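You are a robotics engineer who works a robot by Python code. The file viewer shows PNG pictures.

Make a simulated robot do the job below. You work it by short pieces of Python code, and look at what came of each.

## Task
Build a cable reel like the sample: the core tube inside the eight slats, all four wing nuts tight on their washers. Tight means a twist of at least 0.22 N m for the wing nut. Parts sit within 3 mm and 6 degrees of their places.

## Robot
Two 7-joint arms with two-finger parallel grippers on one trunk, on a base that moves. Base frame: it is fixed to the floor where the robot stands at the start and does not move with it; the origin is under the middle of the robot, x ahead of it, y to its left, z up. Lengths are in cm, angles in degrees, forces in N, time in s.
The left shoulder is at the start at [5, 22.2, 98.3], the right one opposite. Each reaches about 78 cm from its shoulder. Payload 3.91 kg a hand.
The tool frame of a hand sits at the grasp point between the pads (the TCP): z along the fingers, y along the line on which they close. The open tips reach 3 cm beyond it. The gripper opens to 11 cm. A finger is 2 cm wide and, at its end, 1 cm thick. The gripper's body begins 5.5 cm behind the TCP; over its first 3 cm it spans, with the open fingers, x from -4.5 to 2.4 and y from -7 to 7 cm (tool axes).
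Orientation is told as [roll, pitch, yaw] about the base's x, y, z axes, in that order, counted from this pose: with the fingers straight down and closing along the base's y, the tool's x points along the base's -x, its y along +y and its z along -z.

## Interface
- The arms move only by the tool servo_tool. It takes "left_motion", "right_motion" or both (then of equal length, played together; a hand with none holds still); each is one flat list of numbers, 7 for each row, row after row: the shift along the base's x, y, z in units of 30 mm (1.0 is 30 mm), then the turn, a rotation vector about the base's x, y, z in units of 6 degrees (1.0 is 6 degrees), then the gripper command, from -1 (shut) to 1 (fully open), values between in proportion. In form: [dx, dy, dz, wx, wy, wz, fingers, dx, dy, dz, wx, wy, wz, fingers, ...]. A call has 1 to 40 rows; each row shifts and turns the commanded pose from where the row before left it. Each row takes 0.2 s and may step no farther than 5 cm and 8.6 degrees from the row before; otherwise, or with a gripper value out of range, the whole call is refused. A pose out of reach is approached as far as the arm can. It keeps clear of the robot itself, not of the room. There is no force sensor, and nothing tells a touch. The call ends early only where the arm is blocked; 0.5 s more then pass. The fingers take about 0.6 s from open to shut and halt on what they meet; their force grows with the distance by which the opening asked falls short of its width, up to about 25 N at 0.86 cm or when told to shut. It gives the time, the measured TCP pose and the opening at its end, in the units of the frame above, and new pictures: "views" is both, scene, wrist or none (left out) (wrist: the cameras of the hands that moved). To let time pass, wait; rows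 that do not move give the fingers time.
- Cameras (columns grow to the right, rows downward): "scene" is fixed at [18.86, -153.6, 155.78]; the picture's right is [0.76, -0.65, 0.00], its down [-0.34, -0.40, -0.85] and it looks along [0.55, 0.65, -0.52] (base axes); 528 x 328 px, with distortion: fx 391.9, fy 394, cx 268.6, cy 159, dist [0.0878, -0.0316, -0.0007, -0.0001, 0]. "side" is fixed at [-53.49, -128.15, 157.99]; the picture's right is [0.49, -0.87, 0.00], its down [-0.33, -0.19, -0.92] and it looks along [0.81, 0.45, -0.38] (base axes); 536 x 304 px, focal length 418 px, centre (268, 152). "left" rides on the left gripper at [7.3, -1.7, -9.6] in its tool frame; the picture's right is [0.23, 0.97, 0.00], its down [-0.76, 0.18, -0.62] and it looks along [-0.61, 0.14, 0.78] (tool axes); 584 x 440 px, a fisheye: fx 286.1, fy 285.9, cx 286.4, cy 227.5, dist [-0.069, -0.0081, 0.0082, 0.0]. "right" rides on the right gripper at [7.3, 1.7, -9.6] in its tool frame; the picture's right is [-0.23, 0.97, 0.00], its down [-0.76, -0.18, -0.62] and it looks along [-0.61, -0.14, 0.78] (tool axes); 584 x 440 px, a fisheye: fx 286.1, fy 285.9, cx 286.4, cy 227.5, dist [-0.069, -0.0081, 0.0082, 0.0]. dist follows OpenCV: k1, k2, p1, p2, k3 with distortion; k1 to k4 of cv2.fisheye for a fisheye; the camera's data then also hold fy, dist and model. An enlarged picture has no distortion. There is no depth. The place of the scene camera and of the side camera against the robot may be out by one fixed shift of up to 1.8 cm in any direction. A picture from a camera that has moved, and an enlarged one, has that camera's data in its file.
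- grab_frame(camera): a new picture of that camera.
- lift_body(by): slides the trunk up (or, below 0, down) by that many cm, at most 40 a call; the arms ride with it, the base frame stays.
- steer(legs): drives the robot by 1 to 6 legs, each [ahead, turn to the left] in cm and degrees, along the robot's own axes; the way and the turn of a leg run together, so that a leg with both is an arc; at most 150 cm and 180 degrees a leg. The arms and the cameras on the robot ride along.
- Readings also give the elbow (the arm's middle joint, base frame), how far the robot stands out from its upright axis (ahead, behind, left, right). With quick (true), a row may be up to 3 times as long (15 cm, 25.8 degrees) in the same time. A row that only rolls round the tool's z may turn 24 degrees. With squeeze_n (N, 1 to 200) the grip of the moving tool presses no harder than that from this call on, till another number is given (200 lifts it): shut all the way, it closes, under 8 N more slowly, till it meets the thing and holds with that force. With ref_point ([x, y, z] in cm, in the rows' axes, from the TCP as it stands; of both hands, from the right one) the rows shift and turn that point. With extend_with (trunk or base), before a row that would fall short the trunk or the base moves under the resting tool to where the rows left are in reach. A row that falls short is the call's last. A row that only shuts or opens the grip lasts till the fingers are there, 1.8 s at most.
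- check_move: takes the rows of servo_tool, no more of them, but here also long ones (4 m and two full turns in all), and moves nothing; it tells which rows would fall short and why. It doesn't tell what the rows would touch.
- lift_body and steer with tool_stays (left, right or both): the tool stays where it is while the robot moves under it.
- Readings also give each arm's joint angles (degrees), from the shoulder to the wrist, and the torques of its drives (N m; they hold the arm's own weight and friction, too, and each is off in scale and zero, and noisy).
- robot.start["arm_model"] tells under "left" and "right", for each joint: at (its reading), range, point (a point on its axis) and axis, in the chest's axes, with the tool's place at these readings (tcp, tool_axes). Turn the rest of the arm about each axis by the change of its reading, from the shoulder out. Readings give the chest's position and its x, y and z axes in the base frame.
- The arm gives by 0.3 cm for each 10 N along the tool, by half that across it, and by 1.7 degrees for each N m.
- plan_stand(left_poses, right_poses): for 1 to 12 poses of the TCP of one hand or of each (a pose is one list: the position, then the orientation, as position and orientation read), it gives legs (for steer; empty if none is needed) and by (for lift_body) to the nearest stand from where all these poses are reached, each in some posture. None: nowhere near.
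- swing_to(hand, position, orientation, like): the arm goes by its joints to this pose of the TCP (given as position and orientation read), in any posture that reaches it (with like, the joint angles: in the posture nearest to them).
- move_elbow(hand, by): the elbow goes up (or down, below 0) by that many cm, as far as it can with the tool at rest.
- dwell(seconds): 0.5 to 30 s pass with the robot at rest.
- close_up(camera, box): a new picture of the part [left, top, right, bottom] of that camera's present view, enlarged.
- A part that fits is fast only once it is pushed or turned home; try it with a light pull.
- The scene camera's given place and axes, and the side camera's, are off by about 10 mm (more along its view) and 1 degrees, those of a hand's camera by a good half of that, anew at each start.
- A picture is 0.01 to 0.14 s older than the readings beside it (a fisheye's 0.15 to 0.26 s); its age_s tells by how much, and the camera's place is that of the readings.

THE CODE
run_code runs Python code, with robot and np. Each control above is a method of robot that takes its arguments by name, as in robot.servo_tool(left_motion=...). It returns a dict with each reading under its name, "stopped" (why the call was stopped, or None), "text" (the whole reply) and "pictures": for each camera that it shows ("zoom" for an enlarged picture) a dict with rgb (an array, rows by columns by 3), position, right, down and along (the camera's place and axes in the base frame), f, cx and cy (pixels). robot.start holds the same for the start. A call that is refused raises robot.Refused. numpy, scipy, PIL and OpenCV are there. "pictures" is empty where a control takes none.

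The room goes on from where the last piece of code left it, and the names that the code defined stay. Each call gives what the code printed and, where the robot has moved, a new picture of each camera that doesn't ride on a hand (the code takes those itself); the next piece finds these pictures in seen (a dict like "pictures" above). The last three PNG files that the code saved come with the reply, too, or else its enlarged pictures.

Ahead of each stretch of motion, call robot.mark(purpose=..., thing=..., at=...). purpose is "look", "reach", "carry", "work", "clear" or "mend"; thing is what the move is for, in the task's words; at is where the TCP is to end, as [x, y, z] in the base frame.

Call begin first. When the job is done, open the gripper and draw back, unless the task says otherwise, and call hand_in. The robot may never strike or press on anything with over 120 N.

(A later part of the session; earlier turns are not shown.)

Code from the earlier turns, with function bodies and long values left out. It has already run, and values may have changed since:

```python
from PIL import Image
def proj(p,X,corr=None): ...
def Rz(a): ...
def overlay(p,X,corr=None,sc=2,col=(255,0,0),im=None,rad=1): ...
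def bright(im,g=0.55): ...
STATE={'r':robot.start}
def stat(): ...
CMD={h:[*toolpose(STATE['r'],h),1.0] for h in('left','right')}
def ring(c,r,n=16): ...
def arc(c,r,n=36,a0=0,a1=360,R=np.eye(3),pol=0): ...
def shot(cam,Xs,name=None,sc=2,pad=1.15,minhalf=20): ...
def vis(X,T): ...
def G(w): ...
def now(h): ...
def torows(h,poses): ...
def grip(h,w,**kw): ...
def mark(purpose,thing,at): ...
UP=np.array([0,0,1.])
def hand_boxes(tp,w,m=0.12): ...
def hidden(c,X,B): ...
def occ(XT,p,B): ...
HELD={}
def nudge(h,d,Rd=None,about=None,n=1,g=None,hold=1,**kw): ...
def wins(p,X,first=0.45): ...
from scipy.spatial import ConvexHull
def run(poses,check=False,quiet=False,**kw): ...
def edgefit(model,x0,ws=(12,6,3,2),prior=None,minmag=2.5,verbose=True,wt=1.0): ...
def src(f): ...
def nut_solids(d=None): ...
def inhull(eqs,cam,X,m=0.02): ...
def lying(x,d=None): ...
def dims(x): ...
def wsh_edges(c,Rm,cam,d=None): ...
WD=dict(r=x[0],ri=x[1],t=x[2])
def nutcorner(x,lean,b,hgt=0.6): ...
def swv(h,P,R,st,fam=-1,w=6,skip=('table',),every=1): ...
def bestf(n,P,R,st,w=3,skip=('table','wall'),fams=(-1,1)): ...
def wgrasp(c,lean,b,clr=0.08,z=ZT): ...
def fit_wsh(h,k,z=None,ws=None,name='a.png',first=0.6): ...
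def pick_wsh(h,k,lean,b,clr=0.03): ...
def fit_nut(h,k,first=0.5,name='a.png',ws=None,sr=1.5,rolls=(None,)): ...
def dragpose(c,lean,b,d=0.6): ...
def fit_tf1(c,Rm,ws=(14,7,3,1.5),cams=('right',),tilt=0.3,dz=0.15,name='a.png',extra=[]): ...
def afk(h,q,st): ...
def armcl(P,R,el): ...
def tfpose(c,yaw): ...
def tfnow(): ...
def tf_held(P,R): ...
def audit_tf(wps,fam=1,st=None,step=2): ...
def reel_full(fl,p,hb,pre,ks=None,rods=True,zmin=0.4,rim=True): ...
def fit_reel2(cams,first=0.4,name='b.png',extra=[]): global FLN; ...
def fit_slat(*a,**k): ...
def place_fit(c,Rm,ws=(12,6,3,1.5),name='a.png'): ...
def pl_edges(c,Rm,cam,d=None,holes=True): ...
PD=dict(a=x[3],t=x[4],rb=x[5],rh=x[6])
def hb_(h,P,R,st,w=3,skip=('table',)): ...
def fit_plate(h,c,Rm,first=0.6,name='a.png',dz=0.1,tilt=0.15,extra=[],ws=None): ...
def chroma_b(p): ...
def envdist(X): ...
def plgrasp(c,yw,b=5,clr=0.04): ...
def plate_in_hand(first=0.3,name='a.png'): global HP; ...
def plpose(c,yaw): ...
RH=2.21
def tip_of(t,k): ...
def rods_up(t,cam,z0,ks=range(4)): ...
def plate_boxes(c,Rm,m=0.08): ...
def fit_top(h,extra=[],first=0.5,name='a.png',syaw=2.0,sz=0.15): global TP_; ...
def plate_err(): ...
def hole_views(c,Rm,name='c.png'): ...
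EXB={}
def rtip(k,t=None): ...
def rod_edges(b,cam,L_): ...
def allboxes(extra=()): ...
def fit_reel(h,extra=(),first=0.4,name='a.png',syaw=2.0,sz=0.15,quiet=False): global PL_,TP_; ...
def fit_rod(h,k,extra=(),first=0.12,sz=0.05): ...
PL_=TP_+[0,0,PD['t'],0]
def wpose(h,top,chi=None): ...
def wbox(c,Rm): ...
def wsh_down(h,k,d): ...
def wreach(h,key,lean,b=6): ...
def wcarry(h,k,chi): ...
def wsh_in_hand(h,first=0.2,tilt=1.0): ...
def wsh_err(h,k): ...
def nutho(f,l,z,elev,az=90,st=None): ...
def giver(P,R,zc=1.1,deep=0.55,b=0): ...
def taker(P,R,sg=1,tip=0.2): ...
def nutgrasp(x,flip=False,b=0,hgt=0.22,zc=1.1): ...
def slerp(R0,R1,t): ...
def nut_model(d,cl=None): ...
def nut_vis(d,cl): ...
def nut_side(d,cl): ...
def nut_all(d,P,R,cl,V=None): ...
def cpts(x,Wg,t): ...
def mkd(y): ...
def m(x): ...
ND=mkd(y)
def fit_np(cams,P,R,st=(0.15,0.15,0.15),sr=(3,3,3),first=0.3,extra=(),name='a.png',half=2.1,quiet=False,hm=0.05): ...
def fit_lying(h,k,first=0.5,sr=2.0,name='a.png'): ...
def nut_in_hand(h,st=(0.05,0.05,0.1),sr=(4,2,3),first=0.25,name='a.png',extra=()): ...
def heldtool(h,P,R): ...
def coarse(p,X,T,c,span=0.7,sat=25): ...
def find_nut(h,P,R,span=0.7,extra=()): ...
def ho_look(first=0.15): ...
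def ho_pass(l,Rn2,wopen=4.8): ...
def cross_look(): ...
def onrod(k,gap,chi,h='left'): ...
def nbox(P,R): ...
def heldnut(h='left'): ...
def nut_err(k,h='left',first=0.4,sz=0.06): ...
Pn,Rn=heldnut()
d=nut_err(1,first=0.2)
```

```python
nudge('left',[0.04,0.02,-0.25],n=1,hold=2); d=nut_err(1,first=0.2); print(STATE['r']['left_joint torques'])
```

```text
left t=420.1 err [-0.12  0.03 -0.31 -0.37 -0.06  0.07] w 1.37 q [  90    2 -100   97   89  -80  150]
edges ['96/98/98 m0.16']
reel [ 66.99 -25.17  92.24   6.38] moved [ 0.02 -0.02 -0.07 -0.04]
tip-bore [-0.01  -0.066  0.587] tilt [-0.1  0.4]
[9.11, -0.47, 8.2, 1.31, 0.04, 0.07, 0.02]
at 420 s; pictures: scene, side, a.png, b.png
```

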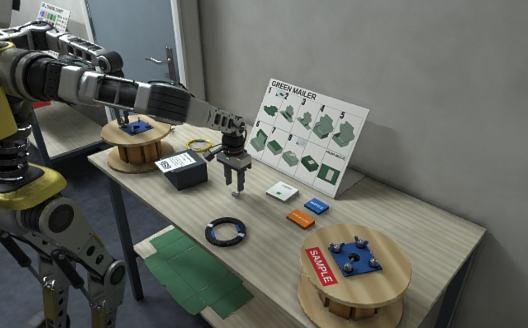

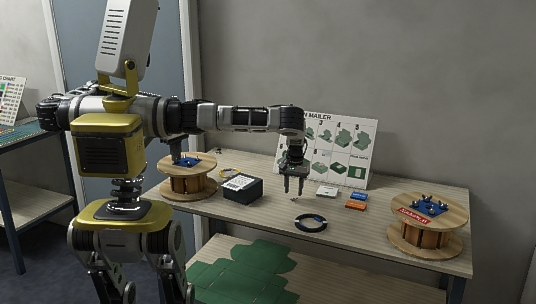

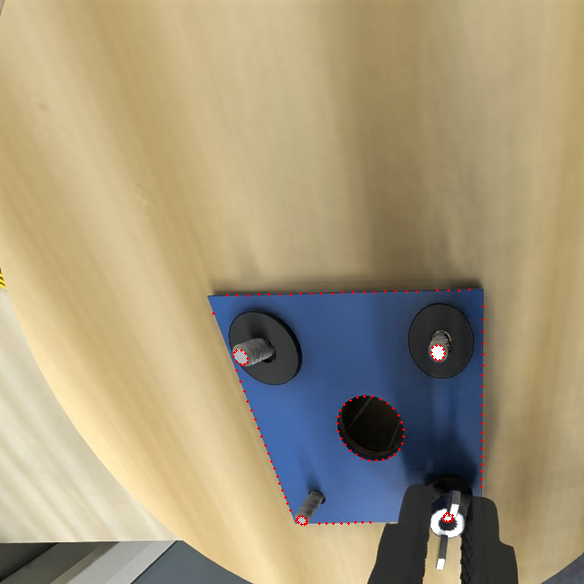

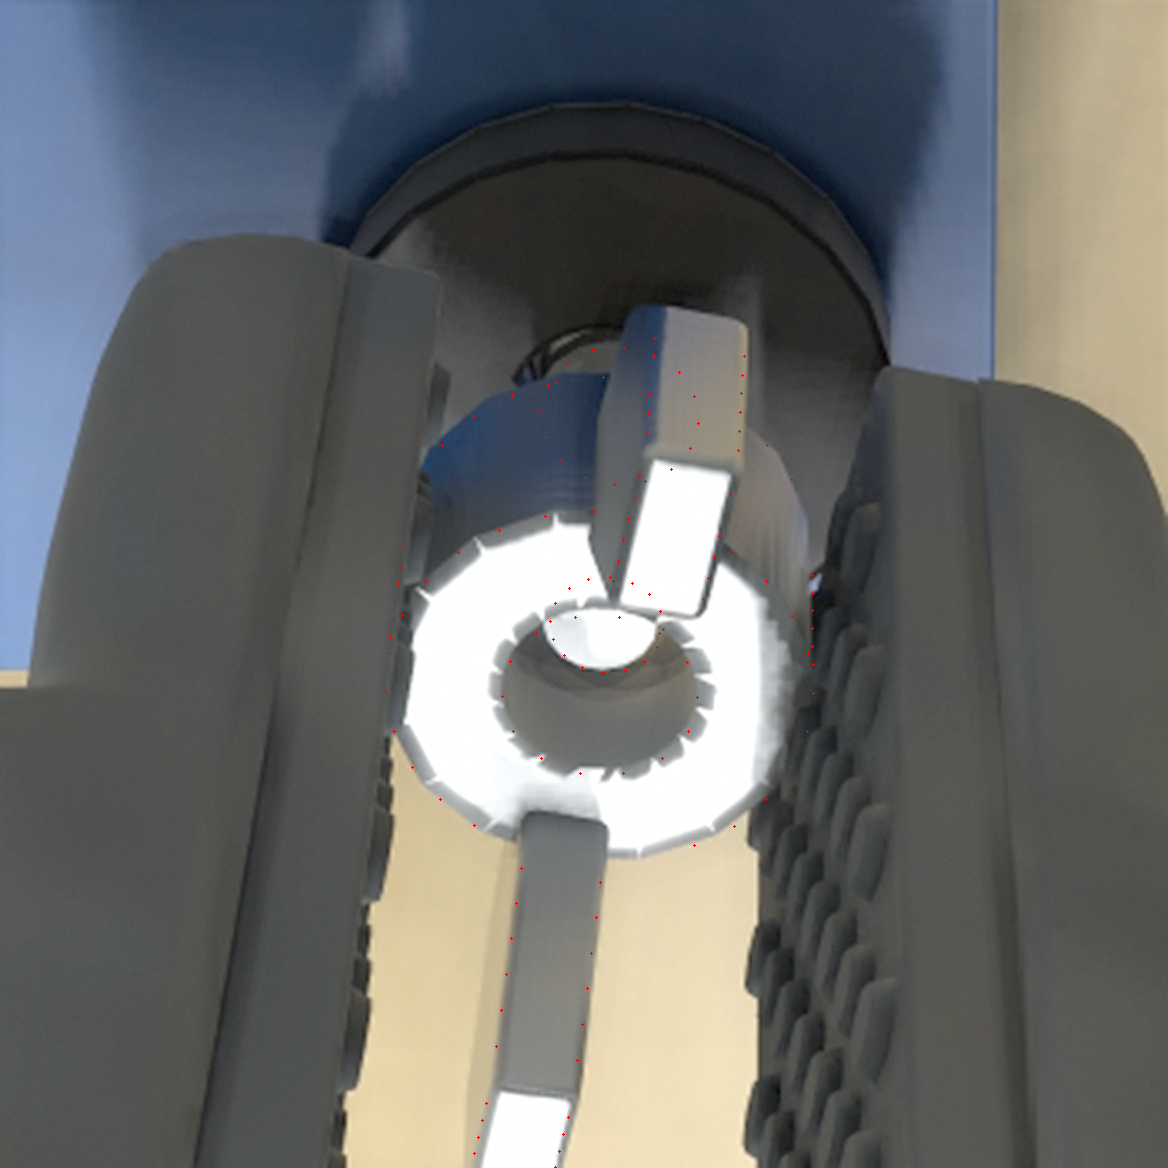

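```python
nudge('left',[0.0,-0.03,-0.35],n=1,hold=2); d=nut_err(1,first=0.2); print(STATE['r']['left_joint torques'])
```

```text
left t=420.8 err [-0.08 -0.06 -0.3  -0.35 -0.03  0.12] w 1.37 q [  90    2 -100   96   89  -80  150]
edges ['98/98/98 m0.19']
reel [ 67.02 -25.18  92.22   6.44] moved [ 0.02 -0.02 -0.09  0.06]
tip-bore [-0.031  0.037  0.907] tilt [-0.   0.3]
[9.22, -1.16, 8.62, 1.53, 0.11, 0.18, 0.0]
at 421 s; pictures: scene, side, a.png, b.png
```

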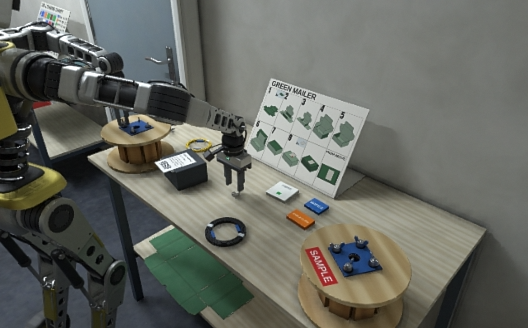

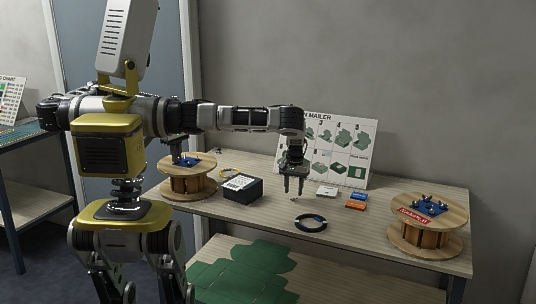

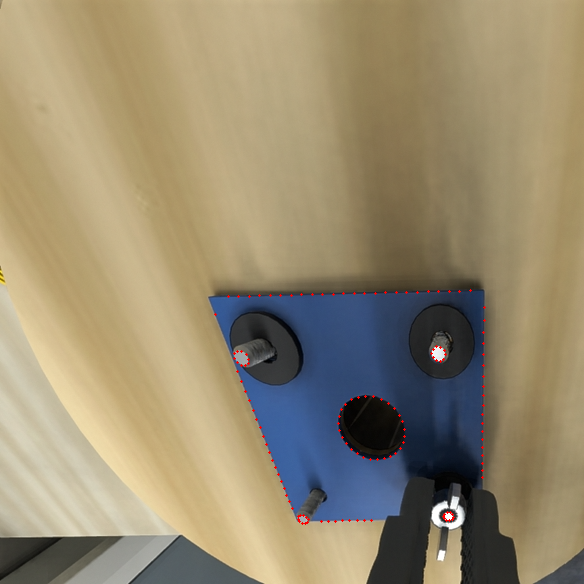

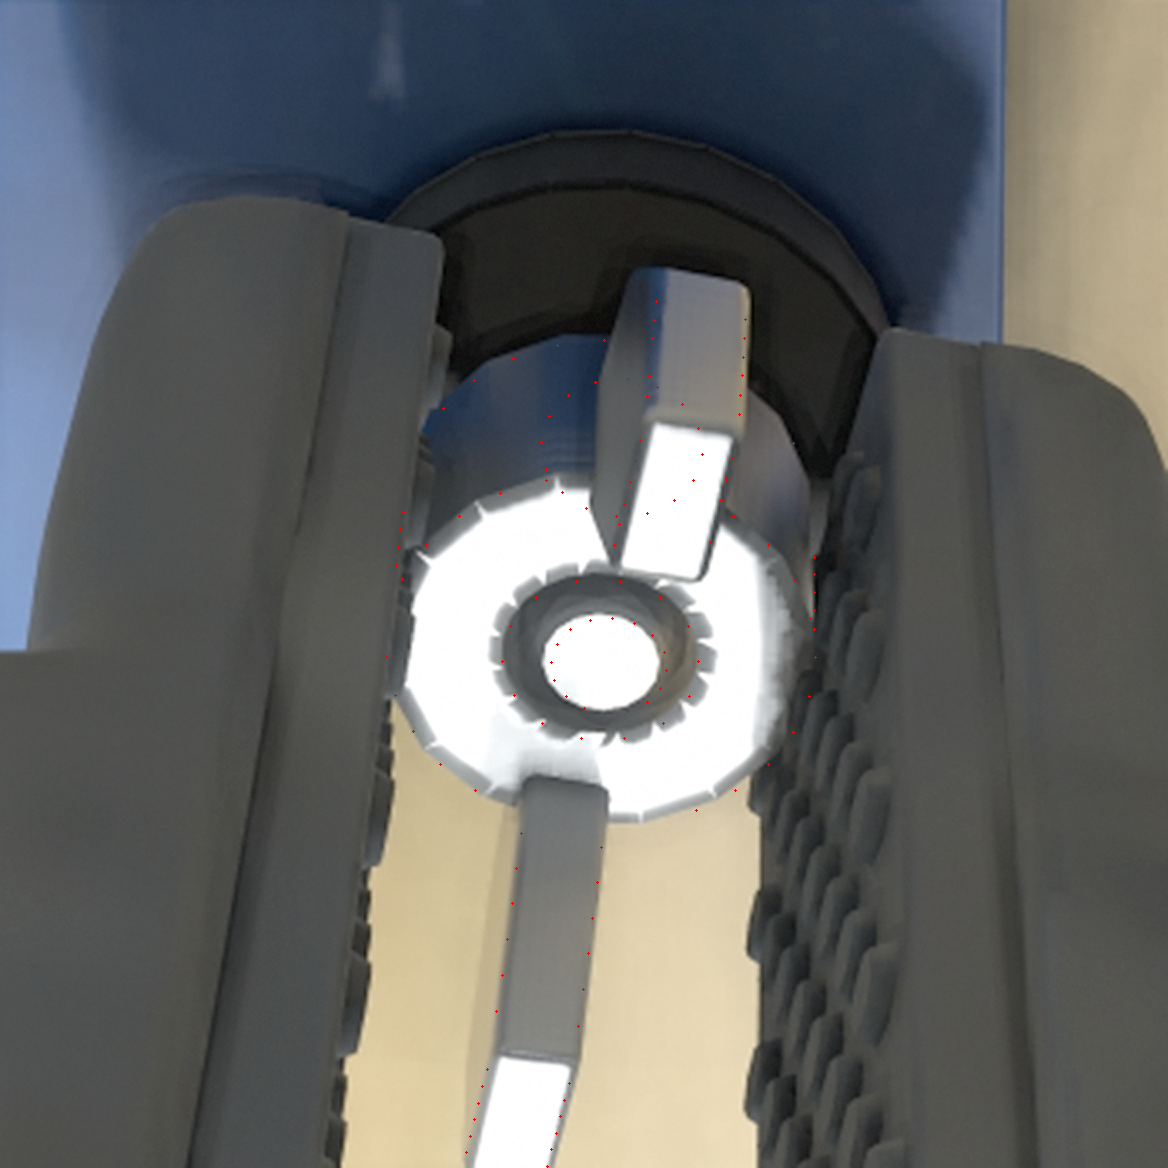

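```python
nudge('left',[-0.02,0.02,-0.35],n=1,hold=2); d=nut_err(1,first=0.2); print(STATE['r']['left_joint torques'])
```

```text
left t=421.5 err [-0.07 -0.   -0.08 -0.38 -0.07  0.03] w 1.36 q [  90    2 -100   96   89  -80  150]
edges ['97/98/98 m0.09']
reel [ 67.02 -25.14  92.22   6.44] moved [ 0.    0.04 -0.09  0.  ]
tip-bore [-0.018  0.001  1.032] tilt [-0.1  0.4]
[7.84, -0.51, 6.72, 1.82, 0.24, 0.01, -0.01]
at 422 s; pictures: scene, side, a.png, b.png
```

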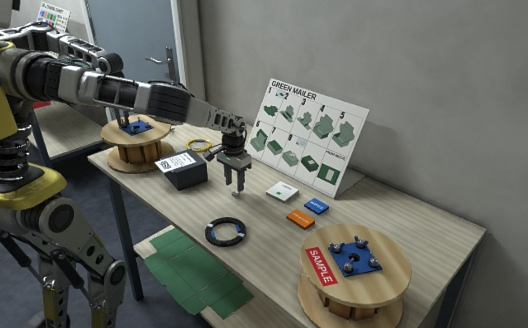

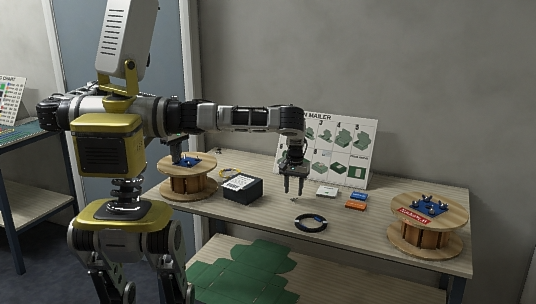

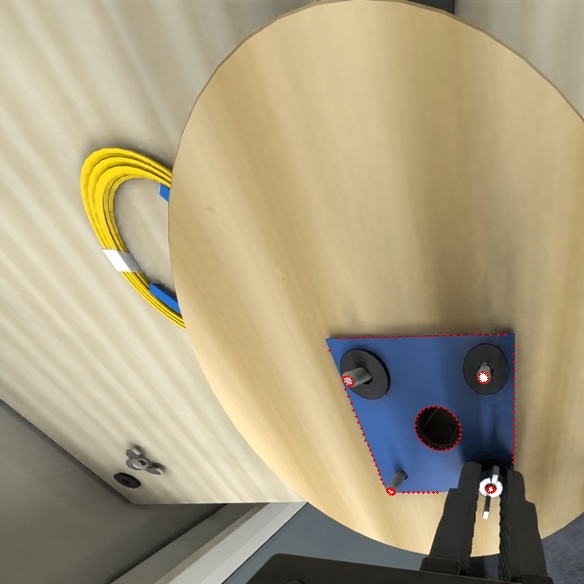

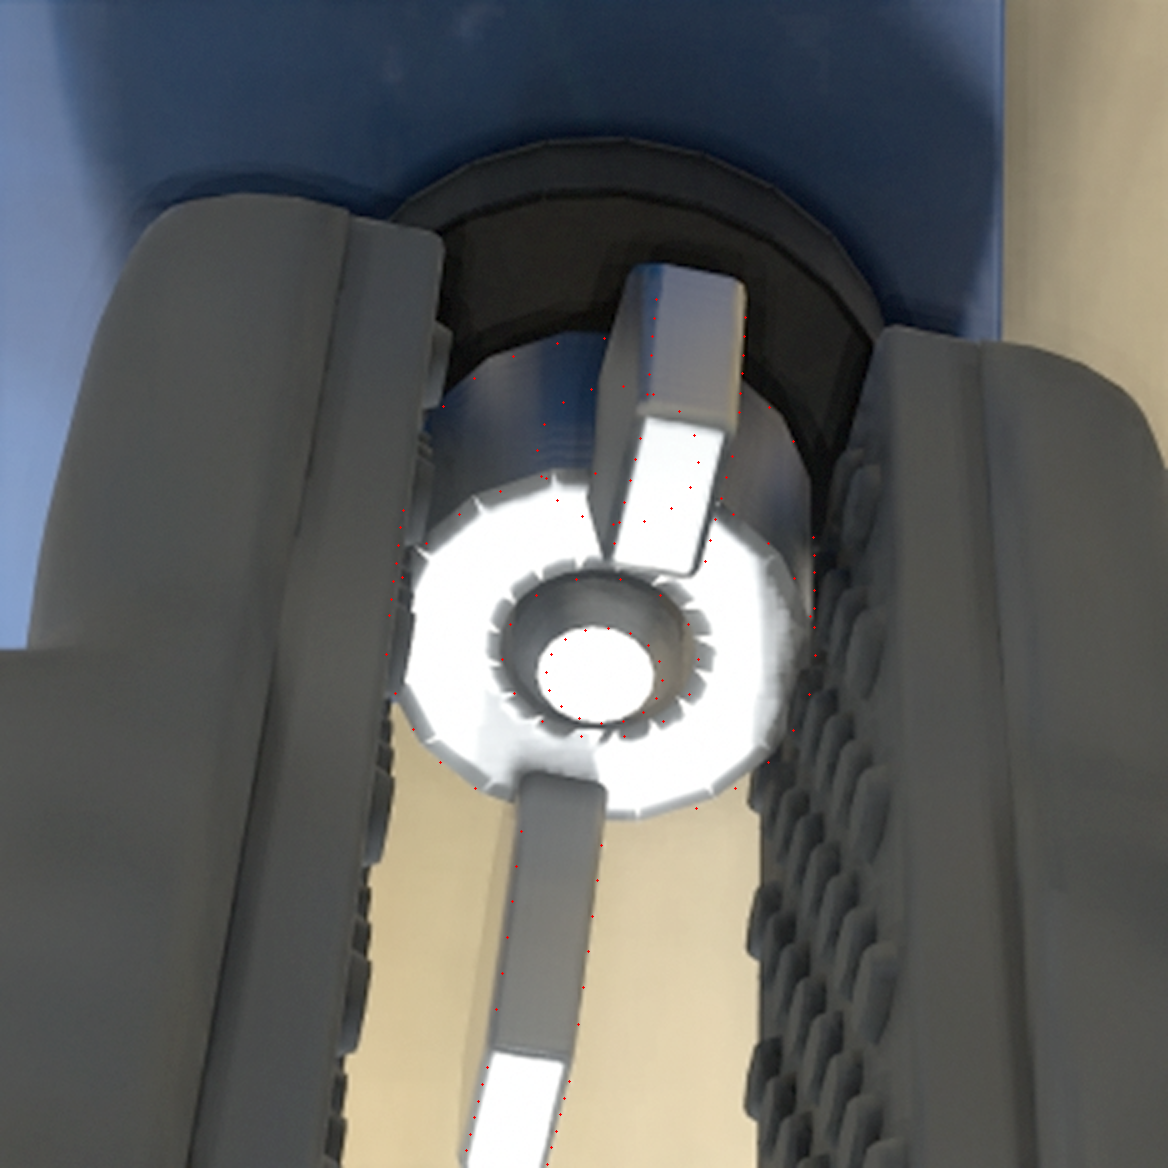

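```python
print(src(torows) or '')
def turnposes(h,deg,step=20,dz=0.0,ecc=None,g=None):
    """clockwise (seen from above) about the tool's own z through ecc (tool x,y)"""
    P,R,g0=CMD[h]; n=max(1,int(np.ceil(abs(deg)/step-1e-6))); e=np.r_[ecc,0] if ecc is not None else np.zeros(3); out=[]
    for i in range(1,n+1):
        Ri=R@Rz(deg*i/n); out.append((P+R@e-Ri@e+UP*dz*i/n,Ri,g0 if g is None else g))
    return out
def turn(h,deg,step=20,dz=0.0,ecc=None,hold=2,**kw):
    try:
        ps=turnposes(h,deg,step,dz,ecc); return run({h:ps+[ps[-1]]*hold},**kw)
    except robot.Refused as e:
        print('refused:',str(e)[:200]); ps=turnposes(h,deg,8.3,dz,ecc); return run({h:ps+[ps[-1]]*hold},**kw)
def tq(h='left'): return np.array(STATE['r'][h+'_joint torques'])
r=turn('left',120,15,dz=0.0,ecc=HELD['left'][0][:2]); print(tq()); d=nut_err(1,first=0.4)
```

```text
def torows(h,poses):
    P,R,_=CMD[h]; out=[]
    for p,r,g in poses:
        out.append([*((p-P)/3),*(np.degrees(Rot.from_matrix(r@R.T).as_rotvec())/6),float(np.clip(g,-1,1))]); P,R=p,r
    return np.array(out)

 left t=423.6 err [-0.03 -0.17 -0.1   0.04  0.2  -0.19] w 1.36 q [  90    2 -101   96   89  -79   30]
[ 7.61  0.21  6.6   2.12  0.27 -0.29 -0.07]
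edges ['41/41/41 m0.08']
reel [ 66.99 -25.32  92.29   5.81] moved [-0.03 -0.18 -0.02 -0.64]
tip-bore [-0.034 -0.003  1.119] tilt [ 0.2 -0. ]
at 424 s; pictures: scene, side, a.png, b.png
```

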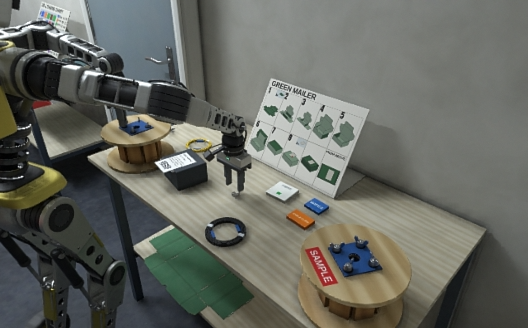

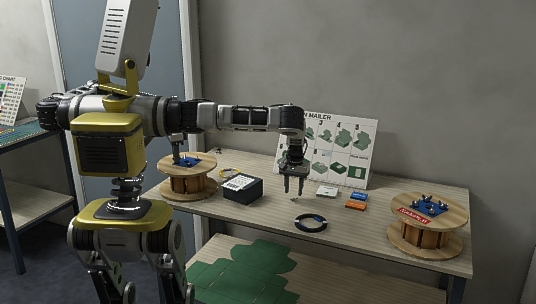

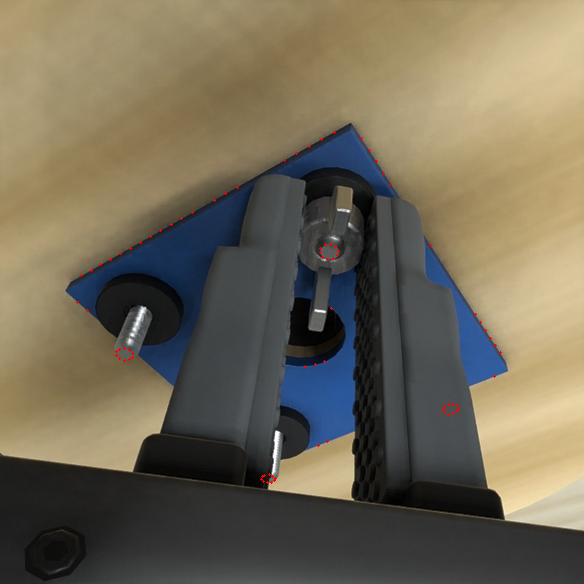

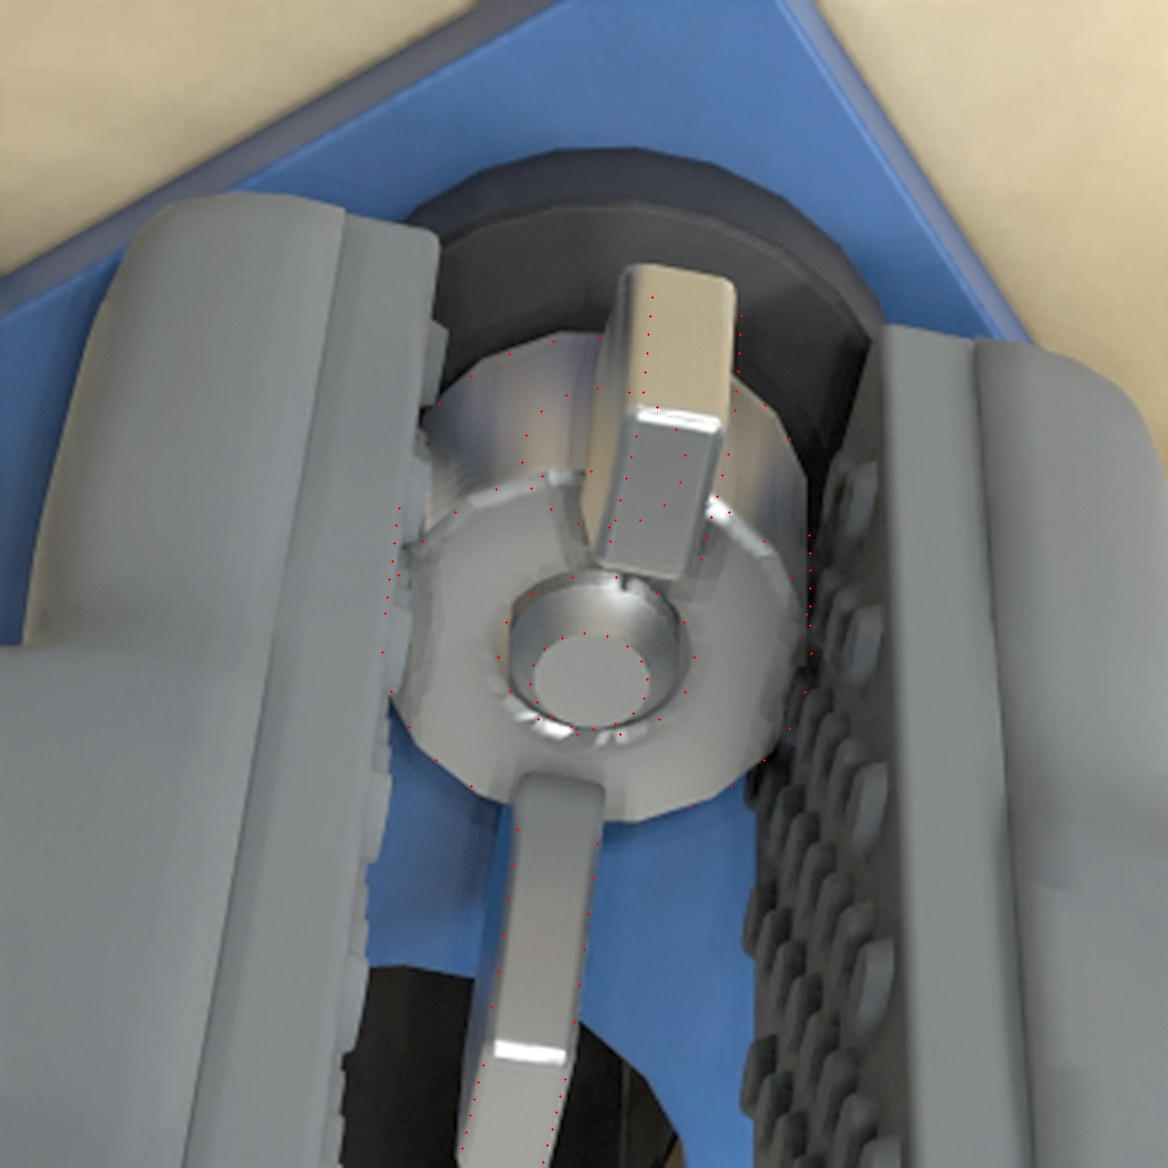

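```python
r=turn('left',190,21.5,dz=0.0,ecc=HELD['left'][0][:2]); print(tq()); d=nut_err(1,first=0.4)
```

```text
left t=425.9 err [-0.11 -0.07 -0.12 -0.17  0.14 -0.49] w 1.36 q [  91    2 -102   96   90  -78 -161]
[ 8.31 -0.16  6.99 -0.33 -0.33  0.14  0.02]
edges ['104/105/105 m0.15']
reel [ 66.94 -25.27  92.31   5.33] moved [-0.06  0.05  0.   -0.48]
tip-bore [-0.002 -0.011  1.168] tilt [0.1 0.2]
at 426 s; pictures: scene, side, a.png, b.png
```

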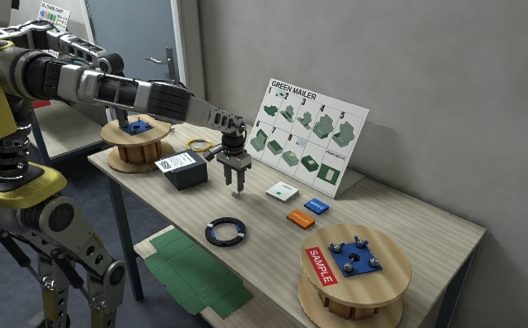

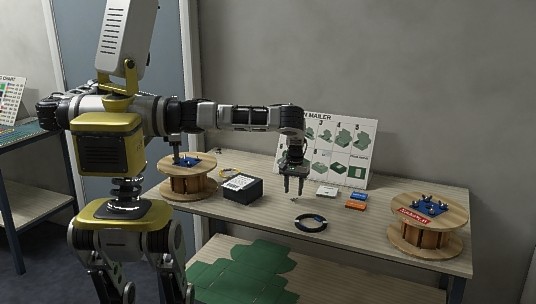

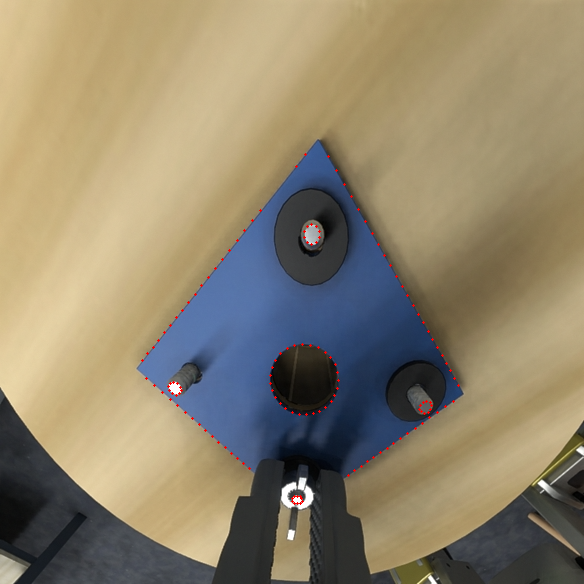

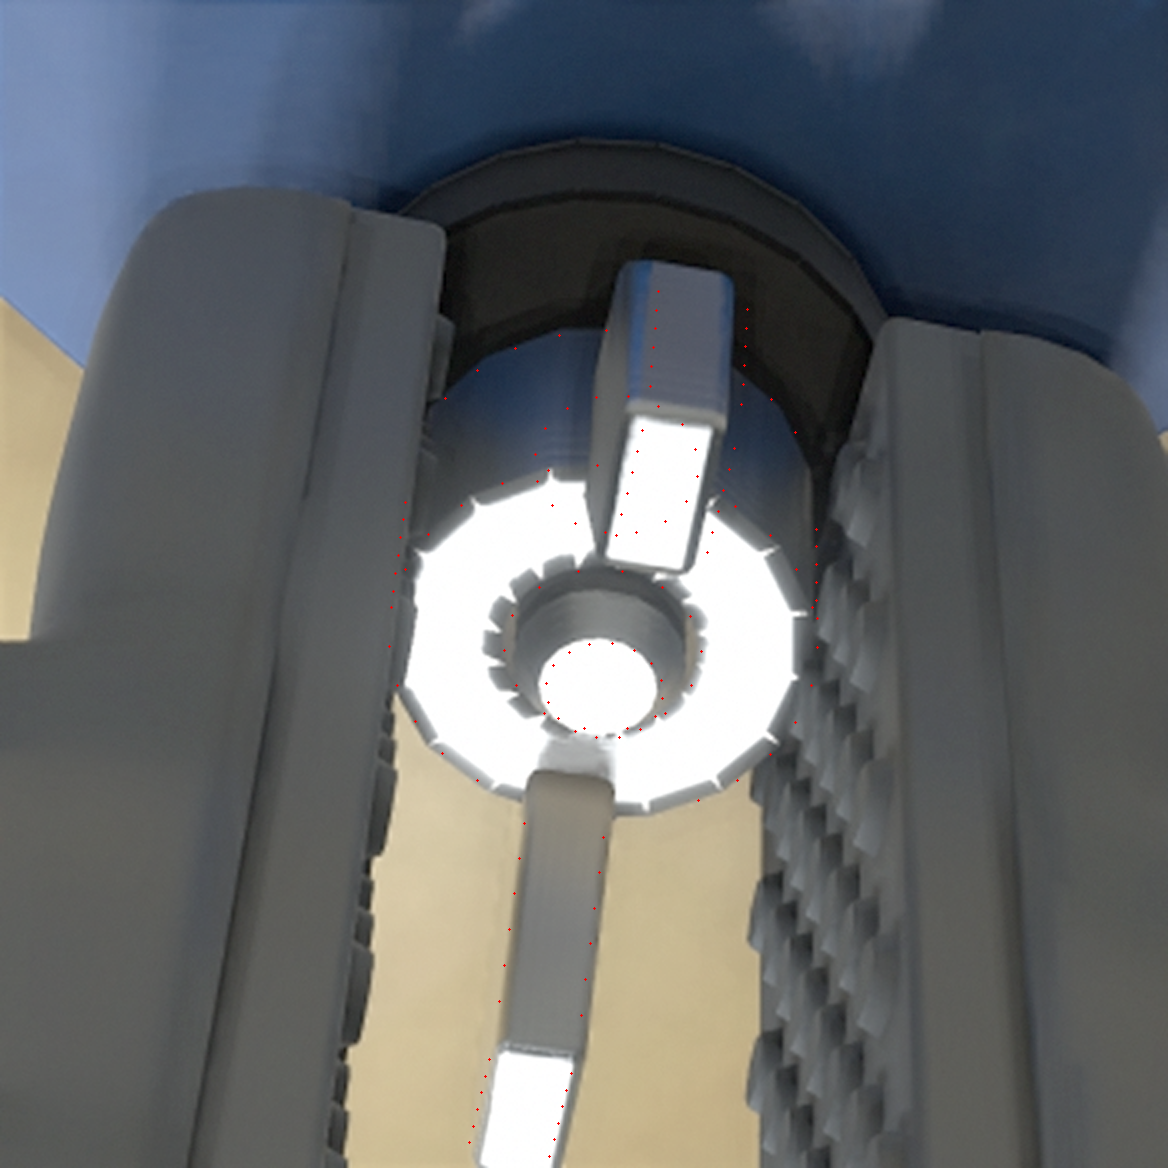

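```python
NUT={}   # rod -> [depth of the rod in the nut, azimuth of the wings]
def nut_on(k,h='left',reel=True,first=0.15,syaw=8,sD=0.08,name='b.png',rfirst=0.3):
    D0,a0=NUT[k]; EXB['n%d'%k]=nbox(rtip(k)-UP*D0,Rz(a0))
    if reel: PL_[2]=92.29; fit_reel(h,name=None,sz=0.06,first=rfirst,quiet=True)
    t=rtip(k); P0=t-UP*D0; p=shot(h,P0+np.array([[a,b,c] for a in(-1.5,1.5) for b in(-1.5,1.5) for c in(-0.3,1.8)]),minhalf=35,pad=1.0)
    hb=sum([hand_boxes(now(q),STATE['r'][q+'_width'],0.05) for q in('left','right')],[]); x=np.r_[t,D0,a0]
    for ws in(wins(p,t,first)[:-1],(3,2,1.5)):
        Pn,Rn=x[:3]-UP*x[3],Rz(x[4]); cl=Rn.T@(p['position']-Pn); X,T=occ(nut_all(ND,Pn,Rn,cl),p,hb); V=T[:,6].copy()
        V*=~hidden(p['position'],X,[(x[:3]-UP*0.6,Rz(a),np.array([.32,.14,.6])) for a in(0,45,90,135)])
        Vt=np.ones(24)
        for S_ in nut_solids(ND)[1:]: Vt*=~inhull(ConvexHull(S_).equations,cl,(arc(x[:3],0.2,24)[0]-Pn)@Rn,-0.02)
        Vt*=~hidden(p['position'],arc(x[:3],0.2,24)[0],hb)
        def m(x):
            X,T=nut_all(ND,x[:3]-UP*x[3],Rz(x[4]),cl,V); X2,T2=arc(x[:3],0.197,24); return [(p,np.r_[X,X2],np.r_[T,np.c_[T2,Vt]],None)]
        x,sd,obs=edgefit(m,x,ws,prior=lambda x:np.r_[(x[:3]-t)/0.05,(x[3]-D0)/sD,(x[4]-a0)/syaw],minmag=3,verbose=False)
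    X,T=m(x)[0][1:3]; e,nn,ok=obs[0]; good=((np.abs(((proj(p,X)-e)*nn).sum(1))<1)&ok); NUT[k]=[x[3],x[4]]; EXB['n%d'%k]=nbox(x[:3]-UP*x[3],Rz(x[4]))
    P,R=p['tool']; l=R.T@(x[:3]-UP*x[3]-P); chi=np.degrees(np.arctan2(R[1,0],R[0,0])); rel=(x[4]-chi+90)%180-90
    print('nut %d depth %.3f az %.1f (turned %.1f) rel to hand %.1f in tool'%(k,x[3],x[4],x[4]-a0,rel),l.round(2),'good %.2f tip %d'%(good.sum()/T[:,6].sum(),good[-24:].sum()),'off plate fit',(x[:3]-t).round(2))
    if name: Image.fromarray(overlay(dict(p,rgb=bright(p['rgb'],.8)),vis(X,T),None,1)).save(name)
    return l,rel
def chi_of(h):
    R=now(h)[1]; return np.degrees(np.arctan2(R[1,0],R[0,0]))
NUT[1]=[1.17,chi_of('left')]
l,rel=nut_on(1)
```

```text
reel [ 66.94 -25.27  92.31   5.34] moved [-0.    0.    0.02  0.01]
nut 1 depth 1.138 az -47.4 (turned 1.1) rel to hand 1.1 in tool [-0.11 -0.01  3.17] good 0.75 tip 23 off plate fit [0.03 0.01 0.  ]
at 426 s; pictures: b.png
```

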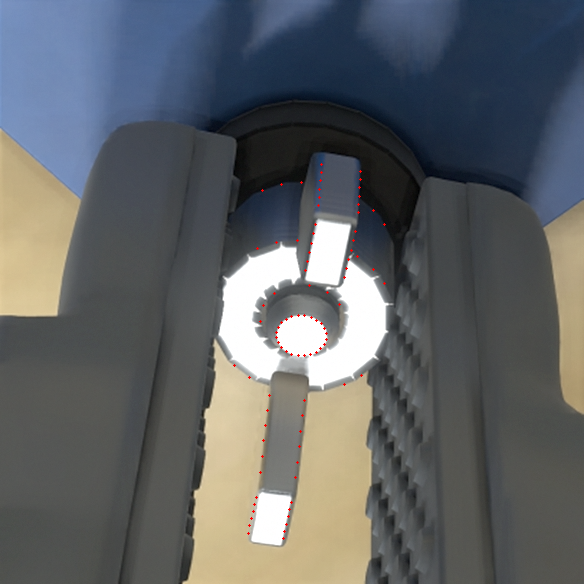

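```python
def rollback(h,k,deg,l,zt=None,wopen=4.1):
    grip(h,wopen,quiet=True); P,R,g=CMD[h]; Pa,Ra=now(h)
    tgt=rtip(k)+UP*(-(RH-PD['t']-WD['t'])+0.33+3); d=tgt-Pa; d[:2]=(Ra@np.r_[l[:2],0])[:2] if l is not None else d[:2]
    n=int(np.ceil(deg/23.5)); ps=[(P+d*min(1,i/(n-1)),R@Rz(-deg*i/n),g) for i in range(1,n+1)]; print('shift',d.round(2))
    return run({h:ps+[ps[-1]]*2})
rollback('left',1,270,None); l,rel=nut_on(1); print(tq())
```

```text
shift [-0.17  0.03  0.06]
 left t=429.8 err [-0.18  0.05 -0.16 -0.09  0.19 -0.06] w 4.11 q [  90    2 -101   96   89  -79  110]
reel [ 67.   -25.14  92.29   6.48] moved [ 0.07  0.14 -0.    1.15]
nut 1 depth 1.132 az -46.7 (turned 0.7) rel to hand -88.7 in tool [-0.07 -0.13  3.12] good 0.58 tip 23 off plate fit [-0.02 -0.05  0.1 ]
[ 8.93 -0.77  7.99  1.36  0.08  0.03  0.03]
at 430 s; pictures: scene, side, b.png
```

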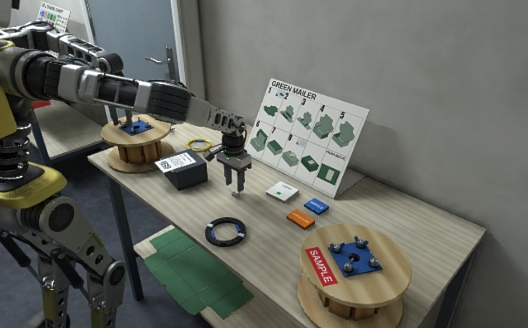

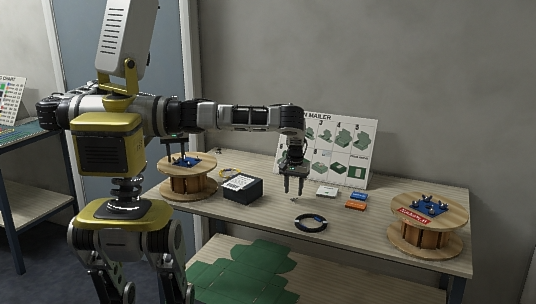

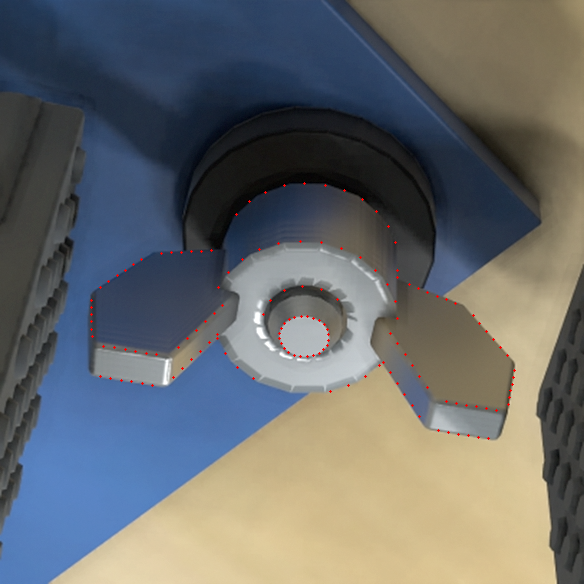

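```python
def regrip(h,l,w,full=False):
    P,R,g=CMD[h]; P1=P+R@np.r_[l[0],l[1],0]*0.9
    return [(P1,R,G((g+1)*5.5*0.4+w*0.6)),(P1,R,-1 if full else G(w-0.65)),(P1,R,-1 if full else G(w-0.65))]
def stroke(h,l,w,deg,full=False,step=22.6,hold=2):
    ps=regrip(h,l,w,full); old=CMD[h]; CMD[h]=list(ps[-1]); t=turnposes(h,deg,step,dz=-0.1*deg/360); CMD[h]=old
    r=run({h:ps+t+[t[-1]]*hold}); print('torques',tq(h)); return r
stroke('left',l,3.33,270); NUT[1]=[NUT[1][0]+0.075,NUT[1][1]-270]; l,rel=nut_on(1)
```

```text
left t=433.5 err [-0.06 -0.04 -0.12 -0.03 -0.46 -0.32] w 3.28 q [  90    2 -101   96   89  -79 -160]
torques [ 8.53 -0.56  8.26  1.15  0.2   0.17 -0.08]
reel [ 66.96 -25.28  92.34   4.99] moved [-0.04 -0.14  0.05 -1.49]
nut 1 depth 1.219 az -316.7 (turned 0.0) rel to hand -88.4 in tool [-0.08  0.    3.18] good 0.65 tip 20 off plate fit [ 0.04 -0.01  0.03]
at 434 s; pictures: scene, side, b.png
```

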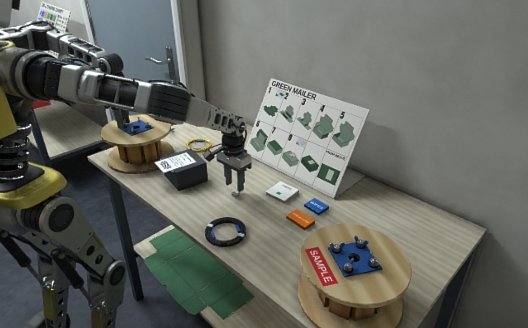

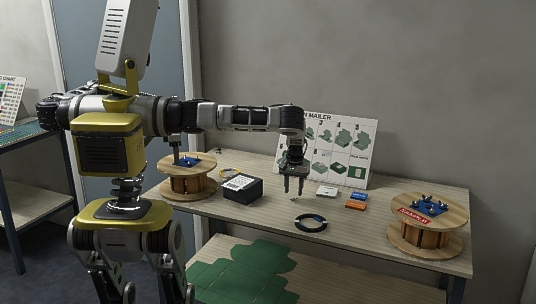

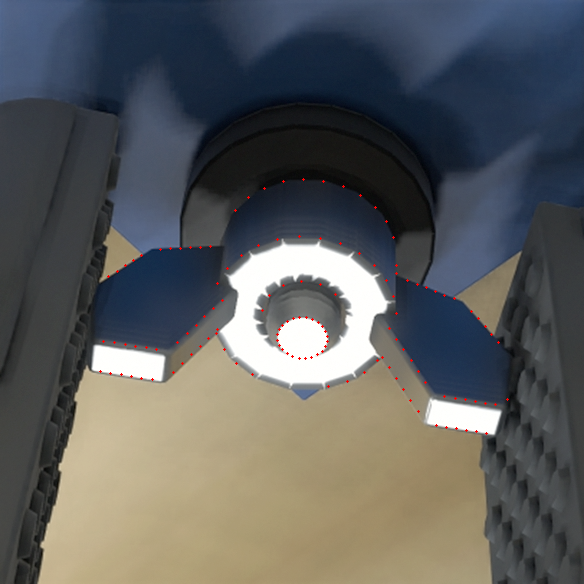

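```python
def rollback(h,k,deg,wopen=4.1,d=(0,0,0)):
    grip(h,wopen,quiet=True); P,R,g=CMD[h]; d=np.array(d,float)
    n=int(np.ceil(deg/23.5)); ps=[(P+d*min(1,i/(n-1)),R@Rz(-deg*i/n),g) for i in range(1,n+1)]
    return run({h:ps+[ps[-1]]*2})
rollback('left',1,270,d=(0,0,0.05)); l,rel=nut_on(1,name='a.png'); assert abs(rel)<15 and np.hypot(*l[:2])<0.3
stroke('left',l,1.45,270); NUT[1]=[NUT[1][0]+0.085,NUT[1][1]-270]; l,rel=nut_on(1)
```

```text
left t=437.0 err [-0.06 -0.11 -0.31 -0.12  0.32  0.14] w 4.08 q [  91    2 -101   96   90  -79  110]
reel [ 67.08 -25.15  92.29   7.34] moved [0.11 0.13 0.   2.35]
nut 1 depth 1.211 az -316.2 (turned 0.5) rel to hand 1.7 in tool [-0.06  0.11  3.07] good 0.71 tip 19 off plate fit [ 0.   -0.01  0.04]
 left t=440.7 err [-0.06 -0.2  -0.35 -0.28 -0.23 -0.2 ] w 1.34 q [  90    2 -101   96   89  -78 -160]
torques [ 9.09  0.48  7.16  2.29  0.2  -0.26 -0.04]
reel [ 66.96 -25.31  92.24   5.67] moved [-0.12 -0.16 -0.05 -1.67]
nut 1 depth 1.272 az -584.5 (turned 1.7) rel to hand 3.7 in tool [-0.05 -0.01  3.07] good 0.34 tip 19 off plate fit [ 0.06 -0.01  0.04]
at 441 s; pictures: scene, side, a.png, b.png
```

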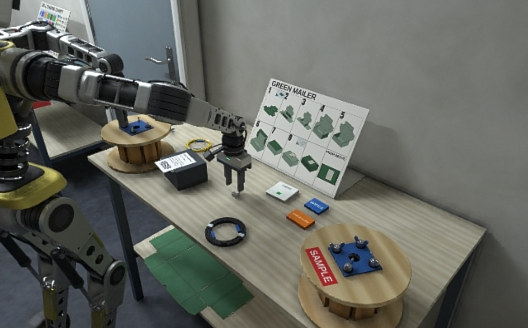

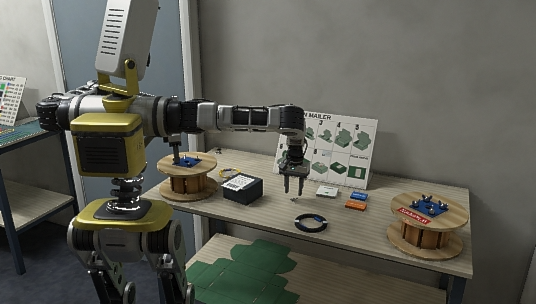

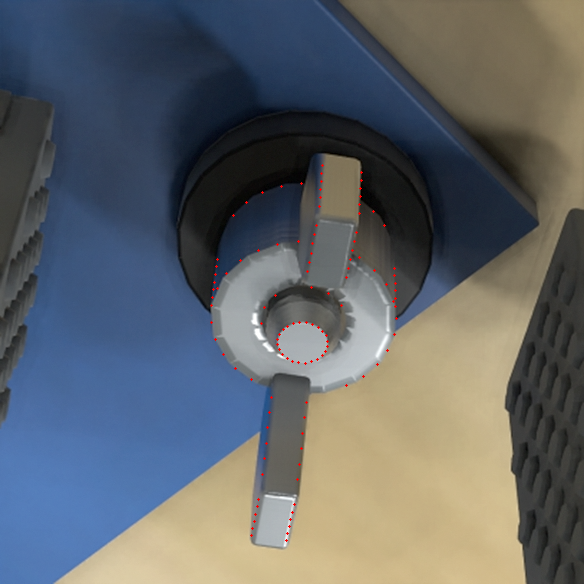

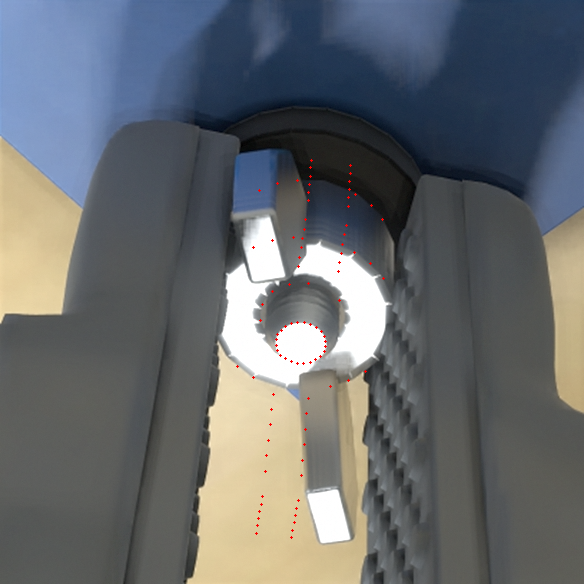

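```python
stat(); print(tq())
NUT[1]=[1.29,-586.2+22]; l,rel=nut_on(1,reel=False,first=0.2,syaw=15)
p=shot('left',np.r_[ring(rtip(1),1.6),ring(rtip(1)-UP*1.8,1.3)],'a.png')
```

```text
left [63.91, -22.7, 95.98] [0.0, 0.4, 131.9] w 1.34 q [  90    2 -101   96   89  -78 -160] el [  1.  15. 121.]
right [79.75, -67.22, 85.93] [0.3, 0.2, 8.0] w 4.41 q [ 62  93 -95  93  90 -58  17] el [ -2. -64. 121.]
t 440.7 base [29.58, -31.64, 26.0] chest [29.54, -31.64, 120.81] out [40.7, 29.3, 29.3, 60.4]
[ 9.09  0.48  7.16  2.29  0.2  -0.26 -0.04]
nut 1 depth 1.274 az -565.0 (turned -0.8) rel to hand 23.2 in tool [-0.06 -0.    3.09] good 0.66 tip 19 off plate fit [ 0.05 -0.01  0.02]
at 441 s; pictures: b.png, a.png
```

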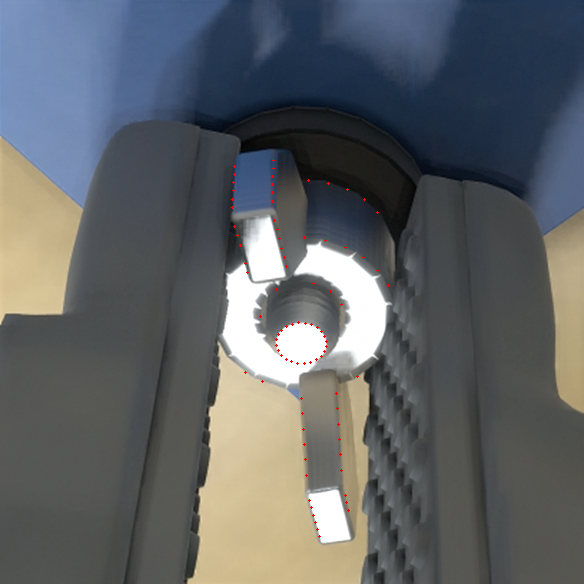

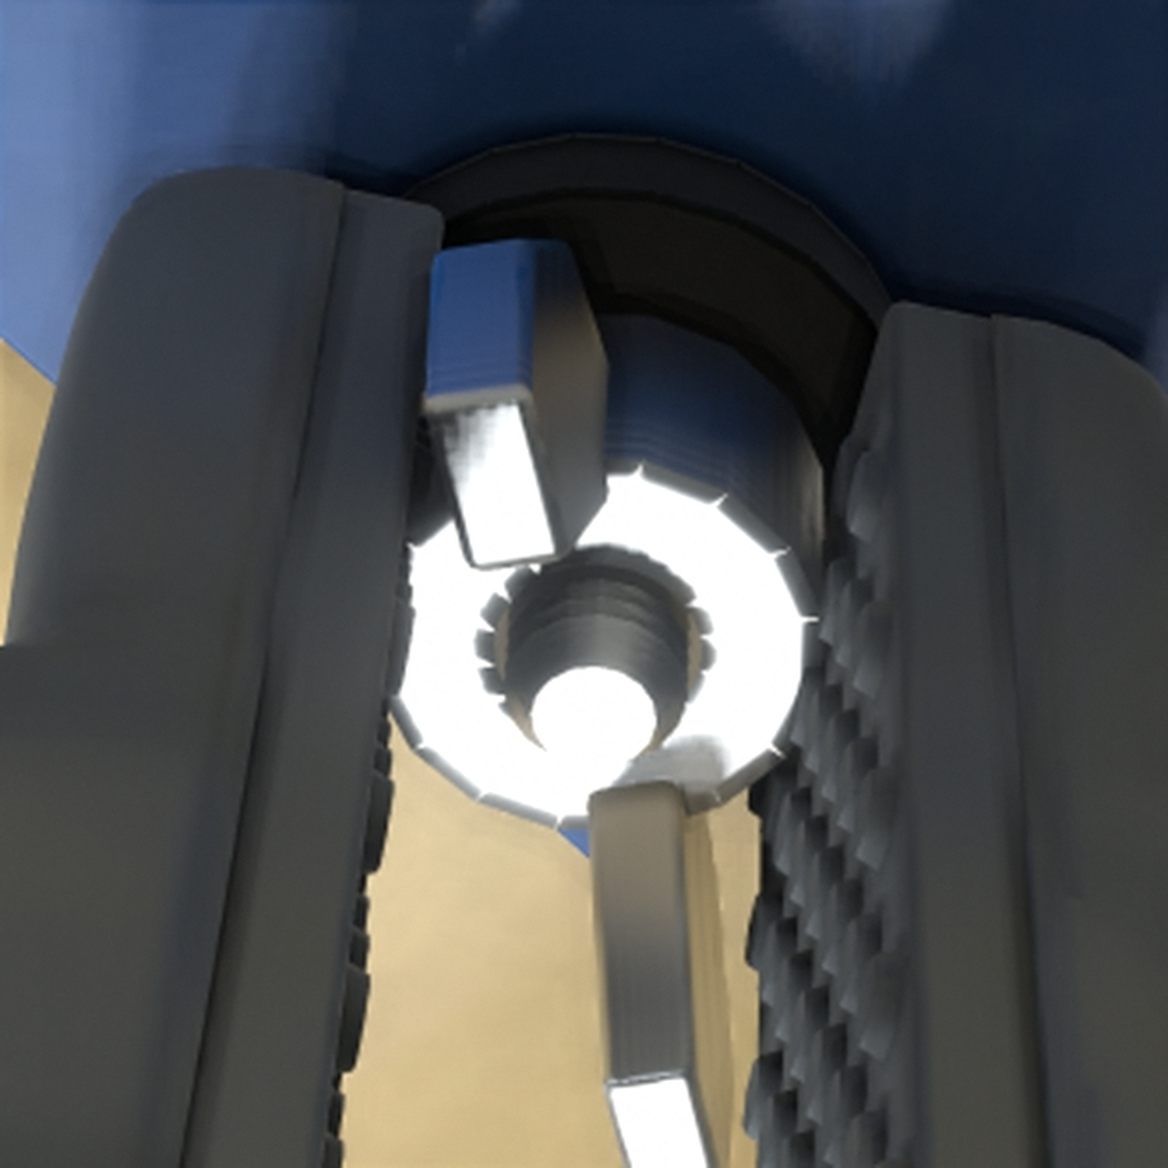

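```python
def regrip(h,l,w,full=False):
    P,R,g=CMD[h]; P1=P+R@np.r_[l[0],l[1],0]*0.8; g1=-1 if full else G(w-0.65)
    return [(P1,R,G(max(w+0.45,(g+1)*5.5*0.4+w*0.6))),(P1,R,g1)]
def stroke(h,l,w,deg,full=False,step=23,hold=2):
    ps=regrip(h,l,w,full); old=CMD[h]; CMD[h]=list(ps[-1]); t=turnposes(h,deg,step,dz=-0.1*deg/360); CMD[h]=old
    r=run({h:ps+t+[t[-1]]*hold}); print('torques',tq(h)); return r
rollback('left',1,293,d=(0,0,0.15)); l,rel=nut_on(1,name='a.png'); assert abs(abs(rel)-90)<15 and np.hypot(*l[:2])<0.3
stroke('left',l,3.33,290); NUT[1]=[NUT[1][0]+0.08,NUT[1][1]-290]; l,rel=nut_on(1)
```

```text
left t=444.6 err [-0.12 -0.07 -0.32 -0.13  0.26 -0.1 ] w 4.15 q [  90    2 -101   96   90  -79  133]
reel [ 67.06 -25.18  92.27   6.42] moved [ 0.1   0.13 -0.02  0.74]
nut 1 depth 1.287 az -565.4 (turned -0.4) rel to hand 89.7 in tool [-0.01 -0.09  3.22] good 0.63 tip 20 off plate fit [ 0.01 -0.04  0.05]
 left t=448.4 err [-0.15 -0.03 -0.38 -0.19 -0.13 -0.22] w 3.27 q [  91    2 -102   96   90  -78 -157]
torques [ 8.5  -0.21  7.95  1.06 -0.07  0.08  0.04]
reel [ 66.98 -25.19  92.3    6.  ] moved [-0.08 -0.    0.01 -0.42]
nut 1 depth 1.365 az -855.4 (turned -0.1) rel to hand 89.8 in tool [-0.01 -0.    3.16] good 0.68 tip 18 off plate fit [ 0.04 -0.01  0.03]
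at 448 s; pictures: scene, side, a.png, b.png
```

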